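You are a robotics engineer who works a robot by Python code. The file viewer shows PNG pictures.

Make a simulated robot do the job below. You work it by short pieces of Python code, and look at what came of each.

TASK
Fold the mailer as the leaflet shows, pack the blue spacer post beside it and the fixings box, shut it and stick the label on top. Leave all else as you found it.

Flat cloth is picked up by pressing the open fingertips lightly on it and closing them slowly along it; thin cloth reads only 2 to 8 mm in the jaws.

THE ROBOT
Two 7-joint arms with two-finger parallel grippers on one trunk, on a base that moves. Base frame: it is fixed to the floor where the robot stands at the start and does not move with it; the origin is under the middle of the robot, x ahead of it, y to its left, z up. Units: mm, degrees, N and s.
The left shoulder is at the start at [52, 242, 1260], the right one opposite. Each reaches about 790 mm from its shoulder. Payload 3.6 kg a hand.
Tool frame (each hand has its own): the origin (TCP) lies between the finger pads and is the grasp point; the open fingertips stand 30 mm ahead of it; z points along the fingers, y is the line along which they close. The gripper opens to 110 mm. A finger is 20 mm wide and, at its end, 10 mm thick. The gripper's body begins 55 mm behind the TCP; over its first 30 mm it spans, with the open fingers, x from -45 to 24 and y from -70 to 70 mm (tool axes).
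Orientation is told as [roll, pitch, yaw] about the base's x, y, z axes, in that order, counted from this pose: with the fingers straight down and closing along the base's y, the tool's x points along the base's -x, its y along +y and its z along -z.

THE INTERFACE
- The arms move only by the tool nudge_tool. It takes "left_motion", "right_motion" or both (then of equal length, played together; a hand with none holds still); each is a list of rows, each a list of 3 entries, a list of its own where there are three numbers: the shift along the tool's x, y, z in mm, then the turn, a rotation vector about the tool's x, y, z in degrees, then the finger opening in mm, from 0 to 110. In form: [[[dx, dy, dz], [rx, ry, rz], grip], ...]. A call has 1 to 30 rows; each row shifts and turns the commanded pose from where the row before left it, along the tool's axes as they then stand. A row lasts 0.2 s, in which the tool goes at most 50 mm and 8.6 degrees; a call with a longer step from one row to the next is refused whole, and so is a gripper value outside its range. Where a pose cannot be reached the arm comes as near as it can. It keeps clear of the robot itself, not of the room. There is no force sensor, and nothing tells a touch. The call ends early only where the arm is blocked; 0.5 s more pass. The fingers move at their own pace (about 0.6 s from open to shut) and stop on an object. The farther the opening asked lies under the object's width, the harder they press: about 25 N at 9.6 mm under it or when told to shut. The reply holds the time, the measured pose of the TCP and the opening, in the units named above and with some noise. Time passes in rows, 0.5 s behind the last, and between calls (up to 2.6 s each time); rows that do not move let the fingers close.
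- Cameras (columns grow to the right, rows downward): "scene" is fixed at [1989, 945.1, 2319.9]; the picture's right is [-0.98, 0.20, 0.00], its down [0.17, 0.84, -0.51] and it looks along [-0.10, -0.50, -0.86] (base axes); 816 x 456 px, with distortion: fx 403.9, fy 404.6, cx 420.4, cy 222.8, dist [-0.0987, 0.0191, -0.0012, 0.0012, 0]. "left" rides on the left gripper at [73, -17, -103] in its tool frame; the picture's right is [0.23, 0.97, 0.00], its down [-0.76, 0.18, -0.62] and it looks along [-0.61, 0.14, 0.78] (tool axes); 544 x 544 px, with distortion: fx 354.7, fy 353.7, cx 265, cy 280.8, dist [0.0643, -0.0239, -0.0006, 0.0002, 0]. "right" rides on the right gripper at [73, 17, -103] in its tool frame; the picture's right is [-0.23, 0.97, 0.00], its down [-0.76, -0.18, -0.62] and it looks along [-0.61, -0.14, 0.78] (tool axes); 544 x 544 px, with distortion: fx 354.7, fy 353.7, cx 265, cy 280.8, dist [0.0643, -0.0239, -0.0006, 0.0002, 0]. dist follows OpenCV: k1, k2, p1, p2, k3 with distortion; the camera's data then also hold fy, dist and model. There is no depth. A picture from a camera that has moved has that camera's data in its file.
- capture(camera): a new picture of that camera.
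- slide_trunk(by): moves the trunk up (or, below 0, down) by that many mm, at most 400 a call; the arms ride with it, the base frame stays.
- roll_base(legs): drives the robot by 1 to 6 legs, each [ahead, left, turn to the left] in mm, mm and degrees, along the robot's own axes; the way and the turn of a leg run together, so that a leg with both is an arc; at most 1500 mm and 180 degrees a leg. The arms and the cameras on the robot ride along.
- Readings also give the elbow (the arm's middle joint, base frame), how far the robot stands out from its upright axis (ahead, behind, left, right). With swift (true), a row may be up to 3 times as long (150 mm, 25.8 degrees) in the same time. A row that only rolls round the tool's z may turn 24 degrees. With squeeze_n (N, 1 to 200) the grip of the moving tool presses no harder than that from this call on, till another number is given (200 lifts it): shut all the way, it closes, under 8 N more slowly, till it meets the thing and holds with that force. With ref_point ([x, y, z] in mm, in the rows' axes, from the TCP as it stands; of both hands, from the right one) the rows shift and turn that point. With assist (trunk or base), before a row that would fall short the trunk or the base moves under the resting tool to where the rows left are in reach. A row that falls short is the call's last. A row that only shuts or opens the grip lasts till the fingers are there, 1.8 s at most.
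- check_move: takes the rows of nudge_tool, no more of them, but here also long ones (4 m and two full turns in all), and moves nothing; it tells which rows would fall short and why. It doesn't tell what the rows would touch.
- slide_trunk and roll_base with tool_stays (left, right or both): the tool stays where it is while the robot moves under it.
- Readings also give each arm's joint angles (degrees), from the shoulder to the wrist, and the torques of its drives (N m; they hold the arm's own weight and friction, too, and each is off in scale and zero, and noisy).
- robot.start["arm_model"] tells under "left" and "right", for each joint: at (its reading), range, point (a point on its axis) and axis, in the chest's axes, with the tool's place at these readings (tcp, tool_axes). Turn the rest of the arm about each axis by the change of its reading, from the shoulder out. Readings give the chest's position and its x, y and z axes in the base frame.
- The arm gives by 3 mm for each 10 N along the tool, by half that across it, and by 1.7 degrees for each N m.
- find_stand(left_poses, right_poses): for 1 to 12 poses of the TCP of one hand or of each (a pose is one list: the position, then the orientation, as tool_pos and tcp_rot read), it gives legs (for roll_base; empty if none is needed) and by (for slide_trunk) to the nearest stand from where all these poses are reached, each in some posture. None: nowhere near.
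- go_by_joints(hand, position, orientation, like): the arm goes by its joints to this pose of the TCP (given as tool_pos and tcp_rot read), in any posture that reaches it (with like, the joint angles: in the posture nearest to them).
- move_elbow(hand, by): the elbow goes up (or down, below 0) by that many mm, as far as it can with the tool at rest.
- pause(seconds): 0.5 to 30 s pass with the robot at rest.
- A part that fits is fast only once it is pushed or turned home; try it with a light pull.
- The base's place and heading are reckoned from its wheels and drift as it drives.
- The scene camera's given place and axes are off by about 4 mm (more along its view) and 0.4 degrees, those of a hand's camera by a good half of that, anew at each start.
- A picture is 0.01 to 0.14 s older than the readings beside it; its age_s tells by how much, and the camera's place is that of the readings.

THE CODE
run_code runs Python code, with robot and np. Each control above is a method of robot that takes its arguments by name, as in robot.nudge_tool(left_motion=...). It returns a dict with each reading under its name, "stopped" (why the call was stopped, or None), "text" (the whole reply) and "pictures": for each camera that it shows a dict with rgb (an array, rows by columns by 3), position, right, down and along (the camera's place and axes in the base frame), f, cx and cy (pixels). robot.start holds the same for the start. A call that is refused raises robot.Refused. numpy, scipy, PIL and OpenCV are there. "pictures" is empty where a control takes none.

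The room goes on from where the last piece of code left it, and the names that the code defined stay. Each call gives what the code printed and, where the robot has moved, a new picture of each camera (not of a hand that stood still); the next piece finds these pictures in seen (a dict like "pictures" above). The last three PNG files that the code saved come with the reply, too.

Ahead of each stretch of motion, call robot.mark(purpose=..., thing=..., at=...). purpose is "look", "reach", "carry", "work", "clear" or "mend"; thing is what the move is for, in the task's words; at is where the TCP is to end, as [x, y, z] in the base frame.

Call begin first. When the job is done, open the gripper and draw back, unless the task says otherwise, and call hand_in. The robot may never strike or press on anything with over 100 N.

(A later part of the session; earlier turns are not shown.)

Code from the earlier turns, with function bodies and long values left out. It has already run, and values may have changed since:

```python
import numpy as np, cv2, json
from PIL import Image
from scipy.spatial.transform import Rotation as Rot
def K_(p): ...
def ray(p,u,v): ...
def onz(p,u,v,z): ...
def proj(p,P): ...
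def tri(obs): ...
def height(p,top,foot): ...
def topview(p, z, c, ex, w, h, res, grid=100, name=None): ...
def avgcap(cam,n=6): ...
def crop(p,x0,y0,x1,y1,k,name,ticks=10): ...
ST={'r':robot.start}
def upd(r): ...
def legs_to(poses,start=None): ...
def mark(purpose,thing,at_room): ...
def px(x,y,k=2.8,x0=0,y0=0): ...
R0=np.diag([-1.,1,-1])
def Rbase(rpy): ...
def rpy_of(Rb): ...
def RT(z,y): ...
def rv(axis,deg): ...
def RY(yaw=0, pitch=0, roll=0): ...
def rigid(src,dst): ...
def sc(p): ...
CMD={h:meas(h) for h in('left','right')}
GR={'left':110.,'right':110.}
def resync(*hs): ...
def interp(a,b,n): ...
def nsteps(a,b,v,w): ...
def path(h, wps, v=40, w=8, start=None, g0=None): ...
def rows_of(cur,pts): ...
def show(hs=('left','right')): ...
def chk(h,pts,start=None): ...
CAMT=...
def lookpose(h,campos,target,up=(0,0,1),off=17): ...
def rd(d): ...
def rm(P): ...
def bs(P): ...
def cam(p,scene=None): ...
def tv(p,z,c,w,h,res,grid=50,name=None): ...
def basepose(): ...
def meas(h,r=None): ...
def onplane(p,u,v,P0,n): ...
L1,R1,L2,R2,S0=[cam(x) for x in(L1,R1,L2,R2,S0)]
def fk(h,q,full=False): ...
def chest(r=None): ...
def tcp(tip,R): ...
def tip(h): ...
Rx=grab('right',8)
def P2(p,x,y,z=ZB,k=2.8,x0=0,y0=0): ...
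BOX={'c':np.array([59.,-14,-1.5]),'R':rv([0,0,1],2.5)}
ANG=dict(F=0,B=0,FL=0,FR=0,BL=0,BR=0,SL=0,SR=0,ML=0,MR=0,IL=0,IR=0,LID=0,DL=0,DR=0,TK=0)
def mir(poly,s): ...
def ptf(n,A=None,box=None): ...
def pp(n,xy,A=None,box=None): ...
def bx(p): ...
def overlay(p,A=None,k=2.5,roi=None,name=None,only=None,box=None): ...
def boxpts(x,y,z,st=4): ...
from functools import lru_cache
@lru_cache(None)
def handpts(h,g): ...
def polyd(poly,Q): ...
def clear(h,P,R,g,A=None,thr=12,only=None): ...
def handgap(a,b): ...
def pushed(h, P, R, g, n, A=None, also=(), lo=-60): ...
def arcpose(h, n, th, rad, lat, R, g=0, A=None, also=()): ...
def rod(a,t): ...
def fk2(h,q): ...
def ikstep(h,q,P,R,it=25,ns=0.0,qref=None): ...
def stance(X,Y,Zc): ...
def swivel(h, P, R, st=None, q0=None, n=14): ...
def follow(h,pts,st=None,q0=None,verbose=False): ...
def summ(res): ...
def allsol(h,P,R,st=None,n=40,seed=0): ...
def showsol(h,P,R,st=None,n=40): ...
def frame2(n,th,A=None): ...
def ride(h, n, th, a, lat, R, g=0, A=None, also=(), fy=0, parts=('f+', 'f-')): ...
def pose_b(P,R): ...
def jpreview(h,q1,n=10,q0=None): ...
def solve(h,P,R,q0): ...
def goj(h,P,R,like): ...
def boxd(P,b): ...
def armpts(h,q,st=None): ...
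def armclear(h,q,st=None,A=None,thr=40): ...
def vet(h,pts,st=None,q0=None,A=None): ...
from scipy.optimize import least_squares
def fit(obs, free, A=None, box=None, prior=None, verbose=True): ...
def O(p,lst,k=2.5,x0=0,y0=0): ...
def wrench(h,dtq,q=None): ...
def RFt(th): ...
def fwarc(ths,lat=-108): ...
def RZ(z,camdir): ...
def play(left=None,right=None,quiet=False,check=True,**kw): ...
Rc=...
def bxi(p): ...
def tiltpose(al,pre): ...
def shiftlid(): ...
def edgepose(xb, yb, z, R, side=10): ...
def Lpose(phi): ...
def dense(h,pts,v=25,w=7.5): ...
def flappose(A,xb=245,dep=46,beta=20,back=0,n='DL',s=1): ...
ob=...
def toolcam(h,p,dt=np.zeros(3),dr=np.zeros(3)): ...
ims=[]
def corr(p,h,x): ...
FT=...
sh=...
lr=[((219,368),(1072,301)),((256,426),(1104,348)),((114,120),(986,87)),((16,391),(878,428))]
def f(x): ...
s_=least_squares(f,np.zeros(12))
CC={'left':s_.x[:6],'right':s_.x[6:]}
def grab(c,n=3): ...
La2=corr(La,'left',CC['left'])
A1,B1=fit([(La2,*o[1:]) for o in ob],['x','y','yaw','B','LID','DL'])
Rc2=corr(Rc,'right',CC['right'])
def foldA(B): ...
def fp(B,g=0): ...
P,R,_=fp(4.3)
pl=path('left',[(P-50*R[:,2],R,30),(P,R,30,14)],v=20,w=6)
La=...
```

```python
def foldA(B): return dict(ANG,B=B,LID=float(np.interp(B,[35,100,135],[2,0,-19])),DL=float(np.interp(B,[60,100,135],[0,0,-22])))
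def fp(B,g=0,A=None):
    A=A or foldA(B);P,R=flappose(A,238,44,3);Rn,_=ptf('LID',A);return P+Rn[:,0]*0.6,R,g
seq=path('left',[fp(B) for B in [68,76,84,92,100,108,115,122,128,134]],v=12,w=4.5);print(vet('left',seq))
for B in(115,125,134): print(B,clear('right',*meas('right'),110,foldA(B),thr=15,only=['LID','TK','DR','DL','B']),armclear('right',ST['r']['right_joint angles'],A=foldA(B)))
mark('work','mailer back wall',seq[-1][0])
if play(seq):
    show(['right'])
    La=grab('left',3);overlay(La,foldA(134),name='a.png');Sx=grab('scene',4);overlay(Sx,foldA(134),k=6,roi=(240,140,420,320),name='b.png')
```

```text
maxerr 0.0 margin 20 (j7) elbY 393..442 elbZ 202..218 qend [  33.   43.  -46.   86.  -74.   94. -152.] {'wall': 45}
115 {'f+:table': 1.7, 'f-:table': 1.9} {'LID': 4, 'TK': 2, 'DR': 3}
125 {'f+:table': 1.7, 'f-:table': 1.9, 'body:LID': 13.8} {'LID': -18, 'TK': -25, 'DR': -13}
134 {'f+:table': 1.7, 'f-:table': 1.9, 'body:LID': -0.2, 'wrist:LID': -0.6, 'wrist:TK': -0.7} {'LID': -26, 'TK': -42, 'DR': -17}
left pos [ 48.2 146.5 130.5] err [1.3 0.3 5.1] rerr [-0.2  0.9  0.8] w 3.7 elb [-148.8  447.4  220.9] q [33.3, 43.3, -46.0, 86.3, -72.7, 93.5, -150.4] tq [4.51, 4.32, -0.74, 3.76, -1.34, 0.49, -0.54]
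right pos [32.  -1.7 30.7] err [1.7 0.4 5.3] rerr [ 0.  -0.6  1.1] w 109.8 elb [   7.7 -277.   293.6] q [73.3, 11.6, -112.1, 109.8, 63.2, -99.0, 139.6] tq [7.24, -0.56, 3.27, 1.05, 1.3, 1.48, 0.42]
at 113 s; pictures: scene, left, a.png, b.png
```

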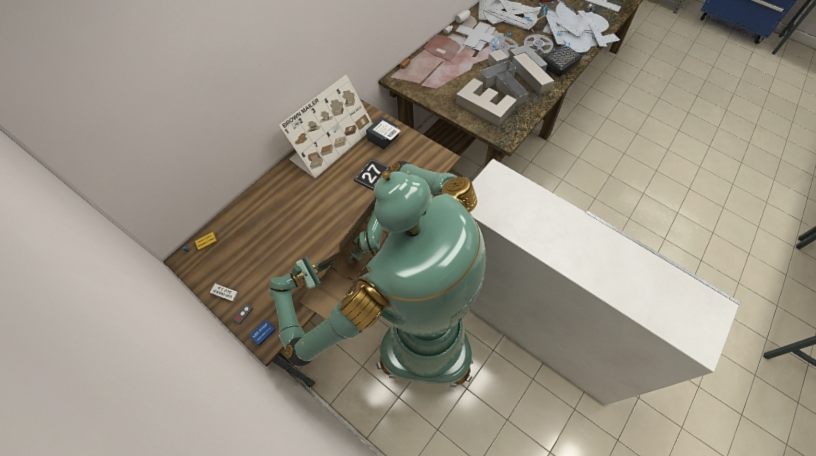

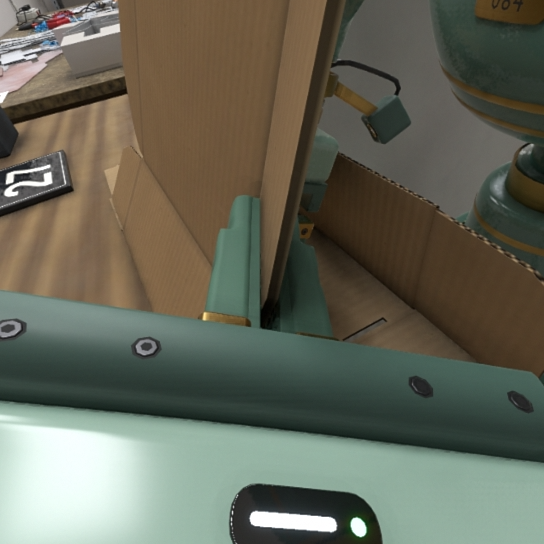

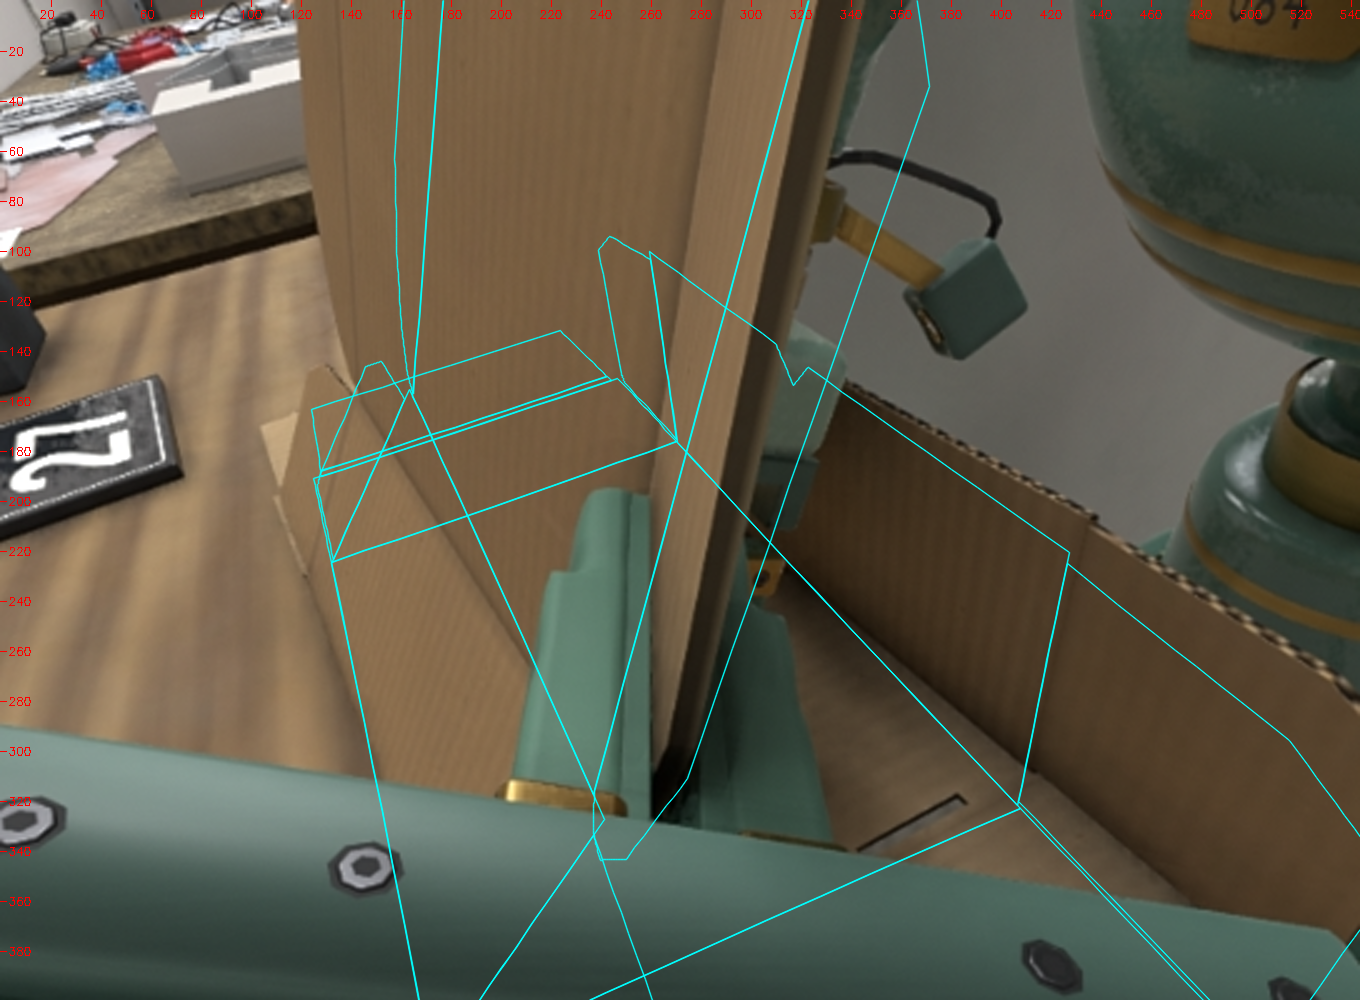

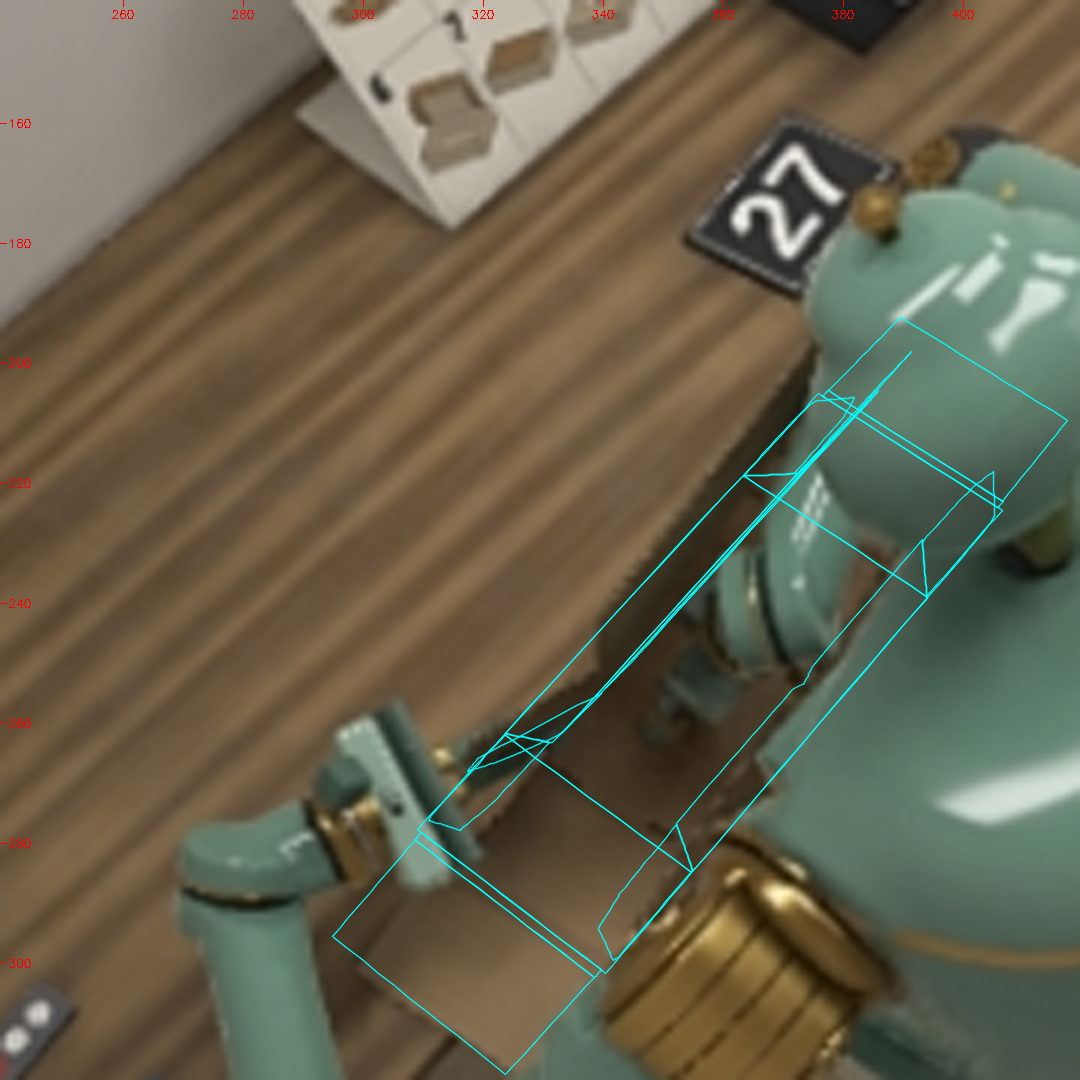

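```python
ob=O(La,[('IR',(79.8,-311.5,1),(262,428)),('BR',(155.5,-211,-1),(312,372)),('BR',(167.3,-187,-1),(330,366)),('floor',(87,-131,-1),(304,575)),('F',(-174,130,0),(1094,516)),('floor',(-87,131,1),(1035,772)),('floor',(-63,125.7,1),(962,797)),('DR',(248,-200,-1),(302,150)),('DL',(248,200,0),(690,745))])
A1,B1=fit(ob,['x','y','yaw','B','LID','DL','DR'],foldA(130))
overlay(La,A1,box=B1,name='a.png');overlay(Sx,A1,box=B1,k=6,roi=(240,140,420,320),name='b.png')
```

```text
{'x': 39.1, 'y': -16.4, 'yaw': 7.2, 'B': 127.7, 'LID': -18.3, 'DL': -23.4, 'DR': -2.3} res [1.9 1.  0.9 3.8 0.6 2.  0.9 1.3 0. ]
at 113 s; pictures: a.png, b.png
```

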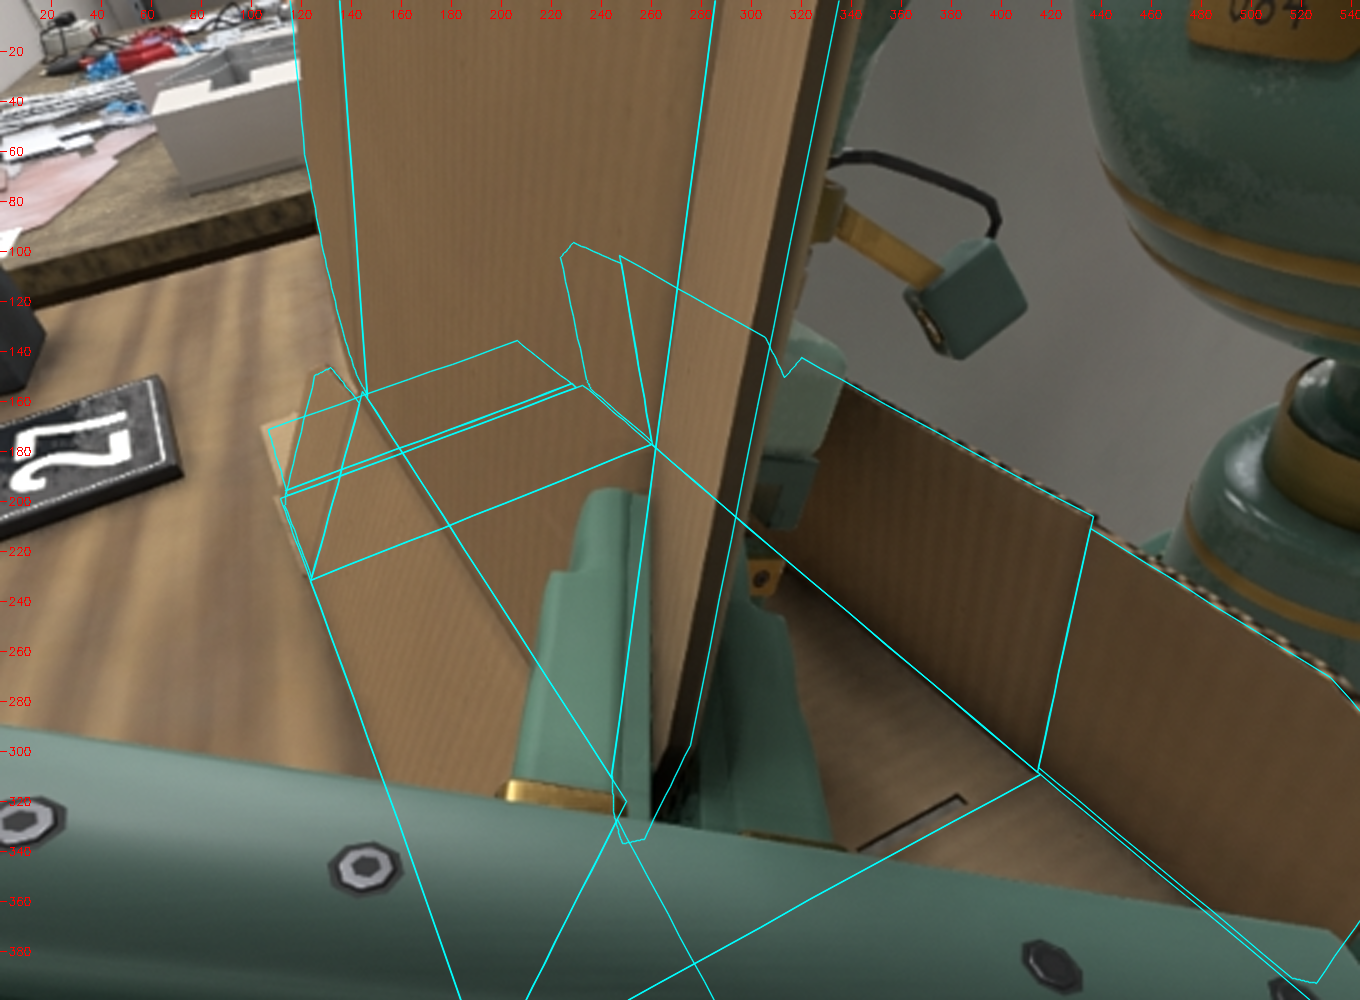

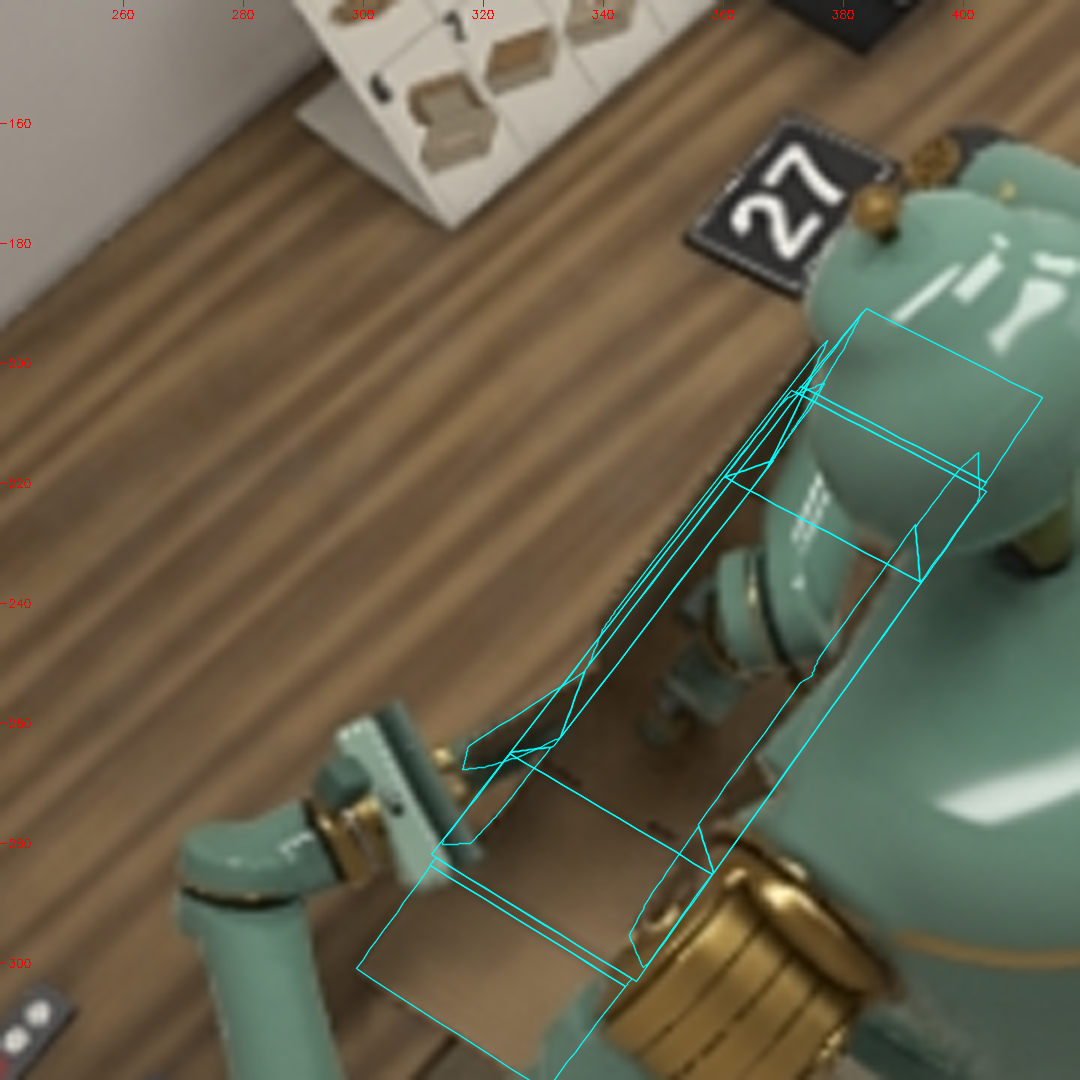

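```python
BOX.update(B1)
Rn,T=ptf('DL',A1);Pm,Rm=meas('left');gp=Rn.T@(Pm-T);gz=Rn.T@Rm[:,2];print(gp,gz,Rn.T@Rm[:,1])
beta=float(np.degrees(np.arctan2(gz[0],-gz[1])))
def fq(B,LID,DL,g=0): return (*flappose(dict(ANG,B=B,LID=LID,DL=DL),gp[0]+0.5,gp[1]-122,beta),g)
keys=[(122,-13,-32),(116,-8,-40),(112,-5,-40),(104,-3,-25),(94,-2,-10),(85,-2,2)]
seq=path('left',[fq(*k) for k in keys],v=12,w=5);print(vet('left',seq),len(seq))
P,R,_=seq[-1]
mark('work','mailer back wall',P)
if play(seq+[(P,R,40)]*3):
    show(['right'])
    La=grab('left',3);A2=dict(ANG,B=84,LID=-2,DL=2);overlay(La,A2,name='a.png');Sx=grab('scene',4);overlay(Sx,A2,k=6,roi=(240,140,420,320),name='b.png')
```

```text
[235.6 164.3  -1. ] [ 0. -1.  0.] [-0.1  0.   1. ]
maxerr 0.0 margin 19 (j7) elbY 408..437 elbZ 198..245 qend [  23.   41.  -32.   88.  -58.   69. -112.] {'wall': 50} 16
left pos [117.6 157.9 145.8] err [-0.9 -1.3 -0.7] rerr [0.1 0.1 0.1] w 40.7 elb [-179.4  442.6  200.3] q [23.6, 41.5, -33.8, 88.0, -56.8, 68.0, -112.8] tq [9.68, 6.33, 4.76, 4.57, 0.71, 0.48, -0.02]
right pos [31.9 -2.4 30.9] err [ 1.6 -0.4  5.5] rerr [ 0.  -0.6  0.3] w 109.8 elb [   5.3 -274.4  292.8] q [73.2, 11.5, -112.0, 109.6, 63.5, -99.3, 140.2] tq [6.82, -1.04, 1.76, 1.88, 1.25, 1.23, 0.21]
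at 117 s; pictures: scene, left, a.png, b.png
```

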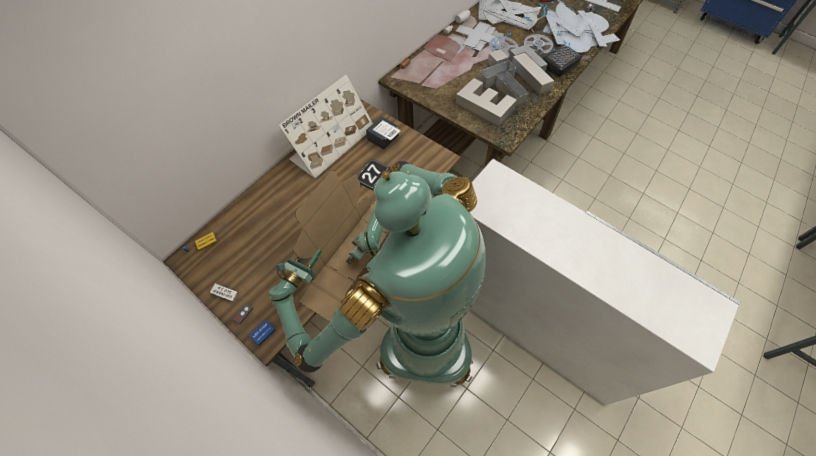

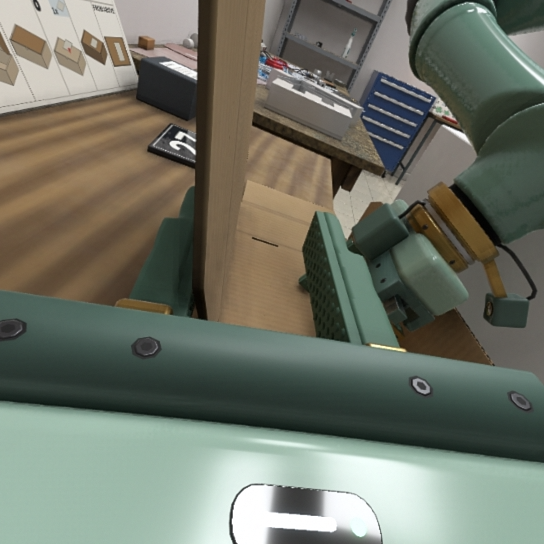

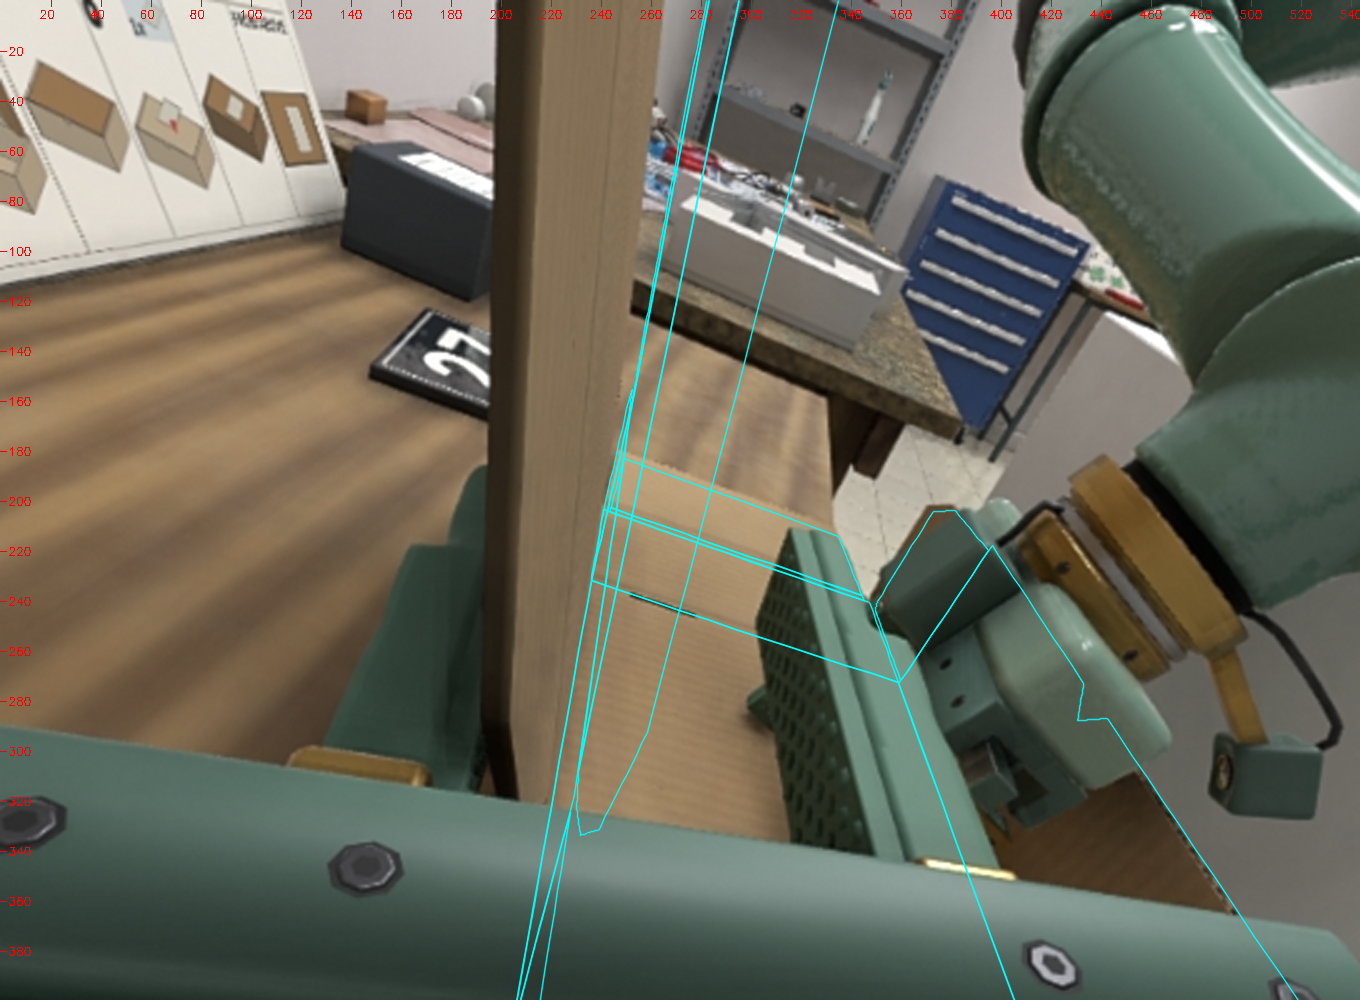

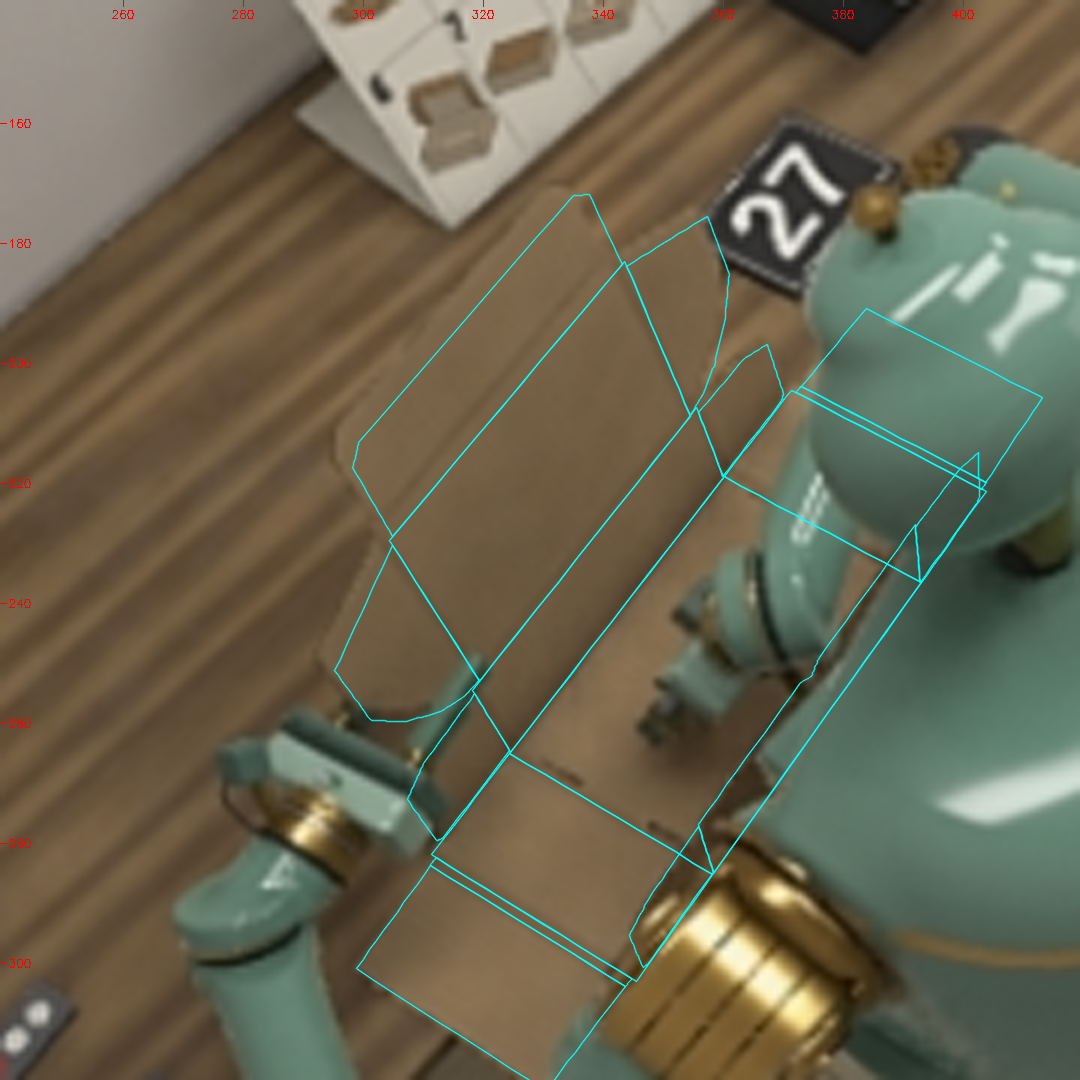

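```python
Sx=grab('scene',8)
ob=O(La,[('DL',(248,200,0),(502,722)),('IR',(79.8,-311.5,1),(622,450)),('floor',(63,-125.7,1),(630,596)),('floor',(27.7,-125.7,1),(697,615)),('FR',(-155.5,-211,0),(928,506)),('DR',(248,-200,0),(637,240))][:5])
ob+=O(Sx,[('DL',(310,200,1),(317,660)),('DR',(310,-200,1),(692,215)),('LID',(347,122,1),(372,535)),('LID',(347,-122,1),(612,258)),('TK',(426,114,1),(334,445)),('TK',(426,-114,1),(562,186)),('floor',(-45,125.7,1),(668,834)),('floor',(45,125.7,1),(563,772)),('BR',(155.5,-211,1),(762,340))],6,240,140)
A1,B1=fit(ob,['x','y','yaw','B','LID','DL'],dict(ANG,B=82,LID=-3,DL=-10))
overlay(La,A1,box=B1,name='a.png');overlay(Sx,A1,box=B1,k=6,roi=(240,140,420,320),name='b.png')
bk=dict(BOX);BOX.update(B1);print(clear('left',*meas('left'),41,A1));BOX.update(bk)
```

```text
{'x': 40.0, 'y': -17.0, 'yaw': 7.9, 'B': 86.9, 'LID': -9.9, 'DL': -8.4} res [0.4 2.8 0.7 1.4 1.1 0.6 0.7 1.1 0.5 0.9 0.9 0.4 0.6 1.1]
{'f-:DL': 2.3}
at 117 s; pictures: a.png, b.png
```

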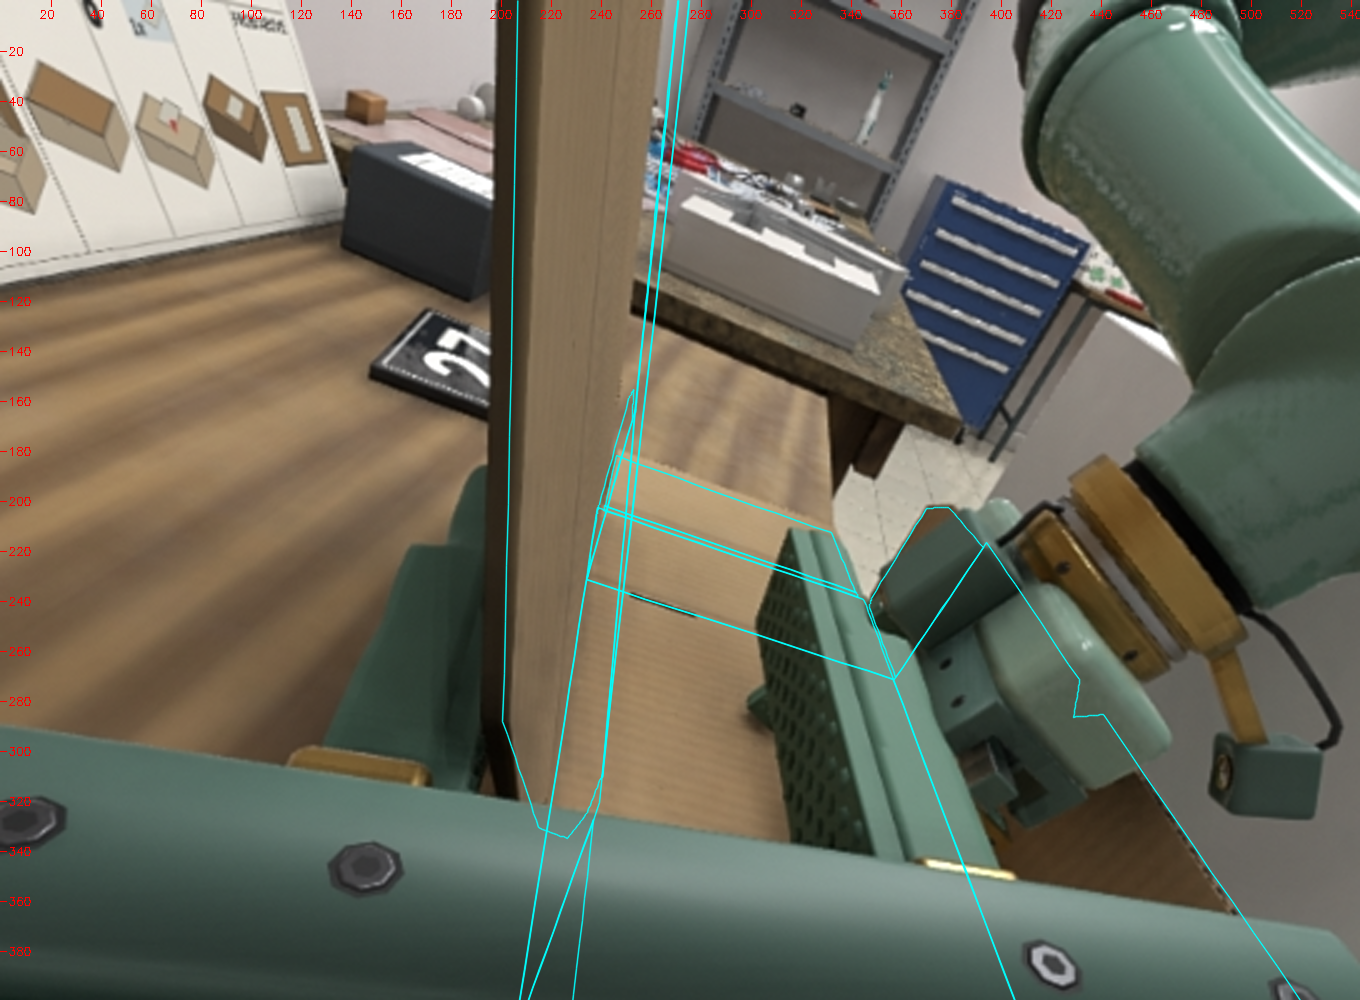

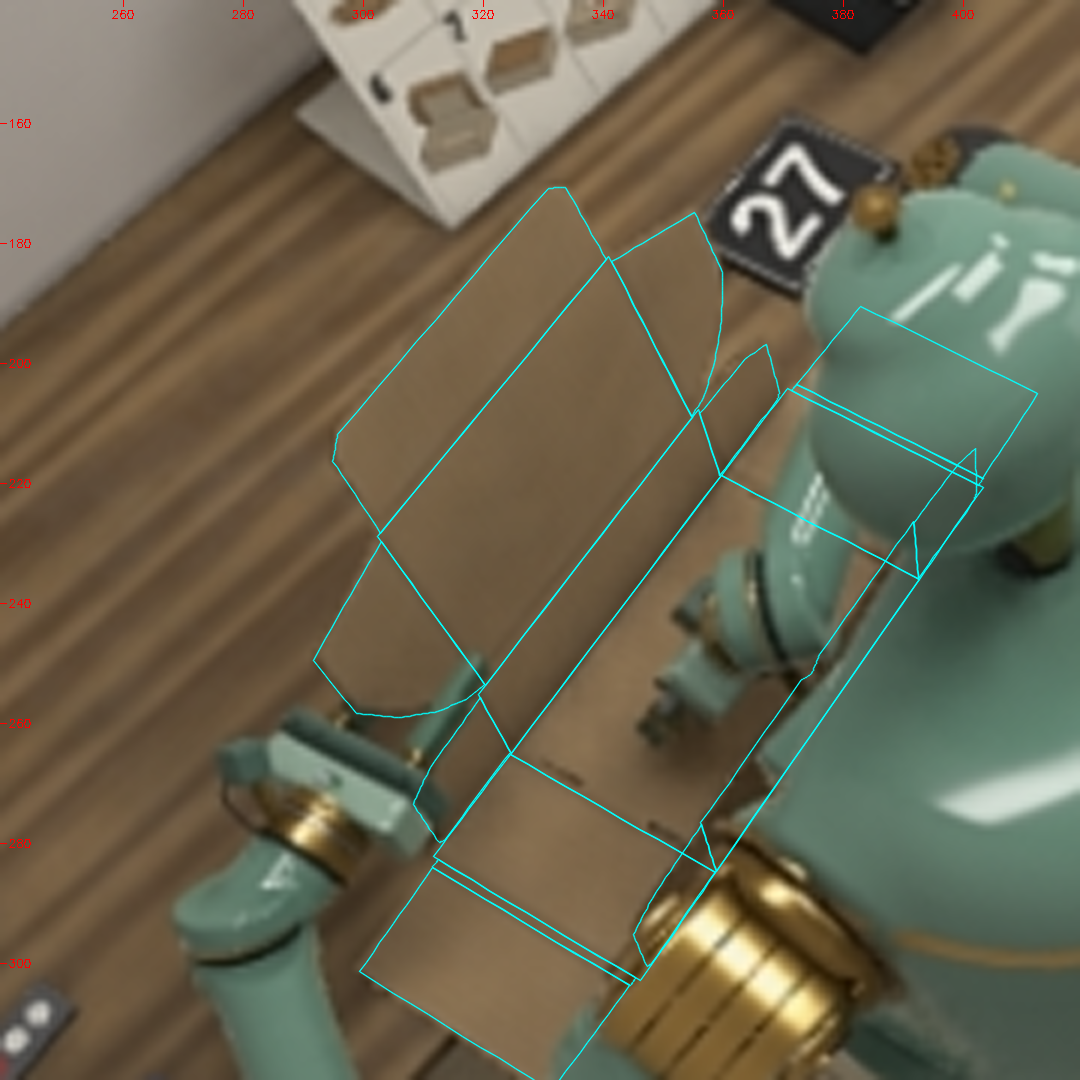

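```python
BOX.update(B1);ANG.update(B=86.9,LID=-10,DL=-8.4)
@lru_cache(None)
def handpts(h,g):
    g=g/2;d={}
    for s,n in((1,'f+'),(-1,'f-')):
        d[n]=np.vstack([boxpts((-10,10),(s*g,s*(g+10)),(12,30),2.5),boxpts((-10,10),(s*g,s*(g+15)),(-47,12),3),boxpts((-14,14),(s*g,s*(g+17)),(-72,-47),4)])
    d['body']=np.vstack([boxpts((-24,24),(-56,56),(-112,-55),5),boxpts((-45,-24),(-24,24),(-100,-55),5)])
    cy=17 if h=='right' else -17
    d['cam']=np.vstack([boxpts((60,95),(cy-17,cy+17),(-132,-92),6),boxpts((35,70),(cy-8,cy+8),(-140,-120),6)])
    a=np.radians(np.arange(0,360,12));d['wrist']=np.array([[42*np.cos(t),42*np.sin(t),z] for t in a for z in range(-235,-111,10)])
    return d
def Rbox(tiltin,s,roll=0,lean=0):
    # fingers point inward by tiltin (s=+1: left side) and backward by lean; roll=0: camera toward me; roll>0: camera swings to the inner/top side
    return BOX['R']@rv([0,1,0],-lean)@rv([1,0,0],-s*tiltin)@rv([0,0,1],s*roll)@R0
def earsweep(h,n,es,tilt,roll,zc=28,rad=66):
    s=1 if h=='left' else -1;lean=-8 if n[0]=='B' else 8;out=[]
    for e in es:
        R=Rbox(tilt,s,roll,lean*np.interp(e,[60,130],[1,0]));sg=1 if n[0]=='B' else -1
        out.append((ride(h,n,e,rad,sg*(87+zc),R),R,0))
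    return out
def setbox(x,y,yaw): BOX.update(c=np.array([x,y,-2.]),R=rv([0,0,1],yaw))
bk=dict(BOX);setbox(38,-17,1)
es=[-12,0,20,40,60,80,100,120,135]
for h,q0 in(('left',ST['r']['left_joint angles']),('right',ST['r']['right_joint angles'])):
  s=1 if h=='left' else -1;S=h[0].upper()
  for st in[(-338,0,510),(-380,-38,510)]:
    for tilt,roll in((35,0),(35,45),(28,-90),(45,90)):
        b=earsweep(h,'B'+S,es,tilt,roll);f=earsweep(h,'F'+S,es,tilt,roll)
        cl={}
        for p,e in zip(b,es): cl.update({k:v for k,v in clear(h,*p,dict(ANG,**{'B'+S:max(e,0)}),thr=5).items() if k[0]!='f' or k[3]=='D'})
        c,C=stance(*st);qs=ikstep(h,q0,C.T@(CMD[h][0]-c),C.T@CMD[h][1],40)[0]
        pts=path(h,[(bx([60,s*230,130]),b[0][1],0)]+b+b[::-2][:3]+f,v=30,w=7)
        print(h,st,tilt,roll,vet(h,pts,stance(*st),qs),cl)
BOX.update(bk)
```

```text
left (-338, 0, 510) 35 0 maxerr 66.2 margin 0 (j7) elbY 385..511 elbZ 270..376 qend [  51.   43.  -93.  102. -121.   41. -134.] {'wall': -24, 'DL': 37, 'LID': 53} {}
left (-338, 0, 510) 35 45 maxerr 0.0 margin 24 (j7) elbY 372..507 elbZ 273..355 qend [  32.   41.  -69.  103. -131.   57. -102.] {'wall': -20, 'DL': 35, 'LID': 50} {'cam:DL': 3.3}
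left (-338, 0, 510) 28 -90 maxerr 180.6 margin 0 (j3) elbY 333..503 elbZ 261..570 qend [  61.   40. -104.  104. -129.   44.  150.] {'wall': -16, 'DL': 24, 'LID': 45} {}
left (-338, 0, 510) 45 90 maxerr 0.0 margin 32 (j4) elbY 368..508 elbZ 273..348 qend [  28.   42.  -65.   98. -112.   49.  -72.] {'wall': -21, 'DL': 37} {}
left (-380, -38, 510) 35 0 maxerr 144.5 margin 0 (j7) elbY 289..478 elbZ 290..385 qend [  54.   45.  -92.   94. -105.   42. -151.] {'DL': 37, 'LID': 53, 'wall': 9} {}
left (-380, -38, 510) 35 45 maxerr 1565.2 margin 0 (j4) elbY 56..473 elbZ 225..452 qend [  36.   42.  -67.   95. -120.   58. -114.] {'DL': 11, 'LID': -25, 'TK': -21, 'DR': 54, 'wall': 14} {'cam:DL': 3.3}
left (-380, -38, 510) 28 -90 maxerr 0.0 margin 10 (j3) elbY 288..469 elbZ 273..493 qend [  74.   39. -119.   97. -105.   31.  139.] {'wall': 18, 'DL': 24, 'LID': 45} {}
left (-380, -38, 510) 45 90 maxerr 18.5 margin 0 (j4) elbY 247..472 elbZ 290..353 qend [  34.   43.  -66.   89. -100.   51.  -85.] {'DL': 37, 'wall': 15} {}
right (-338, 0, 510) 35 0 maxerr 0.0 margin 17 (j5) elbY -520..-295 elbZ 349..444 qend [  69.   44. -116.  101.   92.  -26.   55.] {'DR': 28, 'LID': 53, 'cab': 57} {}
right (-338, 0, 510) 35 45 maxerr 0.0 margin 21 (j5) elbY -522..-290 elbZ 346..422 qend [  62.   46. -107.  102.   90.  -32.  101.] {'LID': 50, 'DR': 27, 'cab': 53} {'cam:DR': 1.4}
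right (-338, 0, 510) 28 -90 maxerr 236.4 margin 0 (j3) elbY -515..-286 elbZ 349..571 qend [  71.   42. -117.  104. -117.   34.  146.] {'DR': 25, 'LID': 45, 'TK': 43} {}
right (-338, 0, 510) 45 90 maxerr 0.0 margin 15 (j5) elbY -522..-279 elbZ 326..398 qend [ 42.  49. -84.  96. 108. -39. 120.] {'LID': 46, 'DR': 23, 'cab': 39} {'body:DR': 4.0}
right (-380, -38, 510) 35 0 maxerr 0.0 margin 12 (j4) elbY -537..-293 elbZ 350..415 qend [  63.   38. -104.   92.   97.  -36.   53.] {'DR': 28, 'LID': 53, 'cab': 56} {}
right (-380, -38, 510) 35 45 maxerr 8.1 margin 13 (j4) elbY -538..-287 elbZ 347..400 qend [  60.   38. -100.   93.   95.  -38.  100.] {'LID': 50, 'DR': 27, 'cab': 52} {'cam:DR': 1.4}
right (-380, -38, 510) 28 -90 maxerr 0.0 margin 12 (j3) elbY -527..-285 elbZ 350..470 qend [  75.   32. -119.   94.   91.  -32.  -21.] {'DR': 25, 'LID': 45} {}
right (-380, -38, 510) 45 90 maxerr 1184.7 margin 0 (j4) elbY -474..-131 elbZ 333..789 qend [ 170.  -23.  -23.    2.  143. -137. -172.] {'LID': 46, 'DR': 23, 'TK': 53} {'body:DR': 4.0}
at 117 s; pictures: none, as the robot has not moved
```

```python
def armpts(h,q,st=None):
    c,C=st or chest();p,R,pts,_=fk2(h,np.array(q,float));W=pts@C.T+c
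    segs=[(W[1],W[3],55),(W[3],W[3],74),(W[3],W[4],52),(W[4],W[5],46),(W[5],W[6],46)]
    return np.vstack([np.linspace(a,b,8) for a,b,_ in segs]),np.repeat([s_[2] for s_ in segs],8)
def sidelift(h,ths,tin=12,lean=30,rad=72):
    s=1 if h=='left' else -1;n='S'+h[0].upper();out=[]
    for th in ths:
        R=Rbox(np.interp(th,[0,90],[tin,tin+8]),s,0,np.interp(th,[20,90],[lean,12]))
        out.append((ride(h,n,th,rad,np.interp(th,[0,50],[-84,-70]),R,also=('M'+n[1],'I'+n[1])),R,0))
    return out
def vroll(h,key):
    s=1 if h=='left' else -1;return [(tcp(bx([-5,s*y,z]),BOX['R']@R0),BOX['R']@R0,110) for y,z in key]
bk=dict(BOX);setbox(36,-70,0);A0=dict(ANG)
for h,q0 in(('left',[60,40,-80,90,-125,70,-120]),('left',[60,40,-90,100,95,-75,100]),('right',ST['r']['right_joint angles'])):
  s=1 if h=='left' else -1;S=h[0].upper()
  for st in[(-338,-42,510)]:
    c,C=stance(*st);R=Rbox(35,s,25);P=bx([60,s*230,130]);qs,e,_=ikstep(h,q0,C.T@(P-c),C.T@R,40);print(h,qs.round(),round(e))
    b=earsweep(h,'B'+S,es,35,25);f=earsweep(h,'F'+S,es,10,0)
    pts=path(h,b+b[::-2][:3]+f,v=30,w=7,start=(P,R));print('  ears',vet(h,pts,stance(*st),qs));q=follow(h,pts,stance(*st),qs)[-1][4]
    ths=[-4,10,25,40,55,70,85,92];sl=sidelift(h,ths);p2=path(h,sl,v=30,w=7,start=pts[-1][:2]);print('  lift',vet(h,p2,stance(*st),q));q=follow(h,p2,stance(*st),q)[-1][4]
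    ANG.update({k:90 for k in('FL','FR','BL','BR')})
    print('   ',[clear(h,*p,dict(ANG,**{'S'+S:max(t,0)}),thr=4) for p,t in zip(sl,ths)]);ANG.update(A0)
    p3=path(h,vroll(h,[(290,100),(200,130),(140,110),(130,30)]),v=30,w=7,start=p2[-1][:2]);print('  roll',vet(h,p3,stance(*st),q))
BOX.update(bk)
```

```text
left [  52.   53.  -73.   94. -102.   64. -145.] 0
  ears maxerr 47.1 margin 0 (j5) elbY 322..427 elbZ 316..373 qend [  66.   28. -107.  103. -142.   69. -115.] {'DL': 38, 'LID': 53, 'wall': 51}
  lift maxerr 242.3 margin 0 (j5) elbY 264..420 elbZ 357..441 qend [  71.   45. -119.  126. -164.   57.  -93.] {'wall': 58}
    [{'f+:SL': 2.3, 'f-:SL': 2.3}, {'f+:SL': 0.9, 'f-:SL': -0.5}, {'f-:SL': 0.0}, {'f-:ML': 1.7, 'f-:IL': 0.0, 'body:IL': -0.8}, {'f-:IL': -0.5, 'body:IL': -0.8}, {'f-:SL': 4.0, 'f-:ML': 3.4, 'f-:IL': 0.0, 'body:IL': 0.2}, {'f-:SL': 0.3, 'f-:ML': 0.0, 'f-:IL': 0.2, 'body:IL': -0.6}, {'f-:FL': -0.7, 'f-:SL': -0.0, 'f-:ML': 2.1, 'f-:IL': 2.2, 'body:IL': -0.8}]
  roll maxerr 0.0 margin 6 (j5) elbY 300..432 elbZ 403..480 qend [  76.   23. -118.   98. -134.   70. -114.] {'wall': 46}
left [ 55.  53. -78.  94. 114. -61.  68.] 0
  ears maxerr 0.0 margin 18 (j4) elbY 327..427 elbZ 326..369 qend [ 57.  30. -95. 103.  76. -78. 101.] {'DL': 38, 'LID': 53, 'wall': 51}
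  lift maxerr 0.0 margin 16 (j4) elbY 352..447 elbZ 308..365 qend [  55.   49. -100.  126.   50.  -65.  106.] {'wall': 31}
    [{'f+:SL': 2.3, 'f-:SL': 2.3}, {'f+:SL': 0.9, 'f-:SL': -0.5}, {'f-:SL': 0.0}, {'f-:ML': 1.7, 'f-:IL': 0.0, 'body:IL': -0.8}, {'f-:IL': -0.5, 'body:IL': -0.8}, {'f-:SL': 4.0, 'f-:ML': 3.4, 'f-:IL': 0.0, 'body:IL': 0.2}, {'f-:SL': 0.3, 'f-:ML': 0.0, 'f-:IL': 0.2, 'body:IL': -0.6}, {'f-:FL': -0.7, 'f-:SL': -0.0, 'f-:ML': 2.1, 'f-:IL': 2.2, 'body:IL': -0.8}]
  roll maxerr 0.0 margin 18 (j4) elbY 316..445 elbZ 366..434 qend [  66.   27. -104.   98.   83.  -82.  104.] {'wall': 33}
right [  76.   58. -107.   90.  133.  -50.   48.] 0
  ears maxerr 0.0 margin 16 (j5) elbY -538..-430 elbZ 367..426 qend [  73.   35. -116.  107.   76.  -60.   99.] {'DR': 29, 'LID': 53}
  lift maxerr 0.0 margin 16 (j4) elbY -554..-465 elbZ 349..421 qend [  71.   57. -119.  128.   45.  -50.  105.] {'cab': -6, 'hand:cab': 7}
    [{'f+:SR': 2.3, 'f-:SR': 2.3}, {'f+:SR': -0.5, 'f-:SR': 0.9}, {'f+:SR': 0.0}, {'f+:MR': 1.7, 'f+:IR': 0.0, 'body:IR': -0.8}, {'f+:IR': -0.5, 'body:IR': -0.8}, {'f+:SR': 4.0, 'f+:MR': 3.4, 'f+:IR': 0.0, 'body:IR': 0.2}, {'f+:SR': 0.3, 'f+:MR': -0.0, 'f+:IR': 0.2, 'body:IR': -0.6}, {'f+:FR': -0.7, 'f+:SR': -0.0, 'f+:MR': 2.1, 'f+:IR': 2.2, 'body:IR': -0.8}]
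  roll maxerr 0.0 margin 18 (j4) elbY -546..-431 elbZ 410..482 qend [  76.   33. -118.  102.   82.  -69.  100.] {}
at 117 s; pictures: none, as the robot has not moved
```

```python
mark('reach','mailer ears',bx([100,215,60]))
r=upd(robot.roll_base(legs=[[0,-42,0]],tool_stays='both'));show();print(basepose(),r['text'][-120:])
r=upd(robot.slide_trunk(by=80,tool_stays='both'));show();print(chest()[0],r['text'][-120:])
Sx=grab('scene',6);overlay(Sx,k=6,roi=(240,140,420,320),name='b.png');La=grab('left',3);overlay(La,name='a.png')
```

```text
left pos [117.9 157.  145.2] err [-0.6 -2.2 -1.3] rerr [0.  0.  0.1] w 40.7 elb [-185.5  411.   210.1] q [23.1, 45.0, -31.8, 84.8, -55.4, 74.6, -117.0] tq [8.9, 7.33, 5.03, 4.11, 0.8, 0.61, -0.06]
right pos [31.8 -2.9 31. ] err [ 1.5 -0.8  5.6] rerr [ 0.1 -0.5  0.2] w 110.0 elb [   6.2 -276.6  285.9] q [72.7, 4.0, -110.7, 103.0, 66.4, -100.3, 140.6] tq [6.75, -0.22, 2.05, 0.96, 1.51, 0.56, 0.22]
(np.float64(-337.9938493074212), np.float64(-40.24737749396763), np.float64(-0.12999999999999545)) on: [1821.6, 374.4, 1212.3]
chest axes: [[0.6269, -0.769, -0.1252], [0.775, 0.6319, -0.0006], [0.0795, -0.0966, 0.9921]]
left pos [117.8 157.  145.3] err [-0.7 -2.2 -1.2] rerr [0.  0.1 0.1] w 40.7 elb [-171.5  369.9  268. ] q [26.5, 35.5, -38.0, 61.1, -59.8, 87.0, -133.1] tq [10.21, 6.29, 4.03, 4.26, 0.8, 0.64, 0.0]
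right pos [31.7 -3.  31.1] err [ 1.4 -0.9  5.7] rerr [ 0.  -0.5  0.3] w 110.1 elb [ -31.1 -259.5  335.5] q [63.3, 1.3, -115.6, 87.1, 55.4, -85.1, 132.3] tq [10.67, -2.38, 5.06, 1.96, 0.01, 0.06, 0.04]
[-311.2  -39.8  507. ] : [1809.6, 388.1, 1290.0]
chest axes: [[0.6303, -0.7731, -0.0716], [0.7751, 0.6319, -0.0002], [0.0454, -0.0554, 0.9974]]
at 121 s; pictures: scene, b.png, a.png
```

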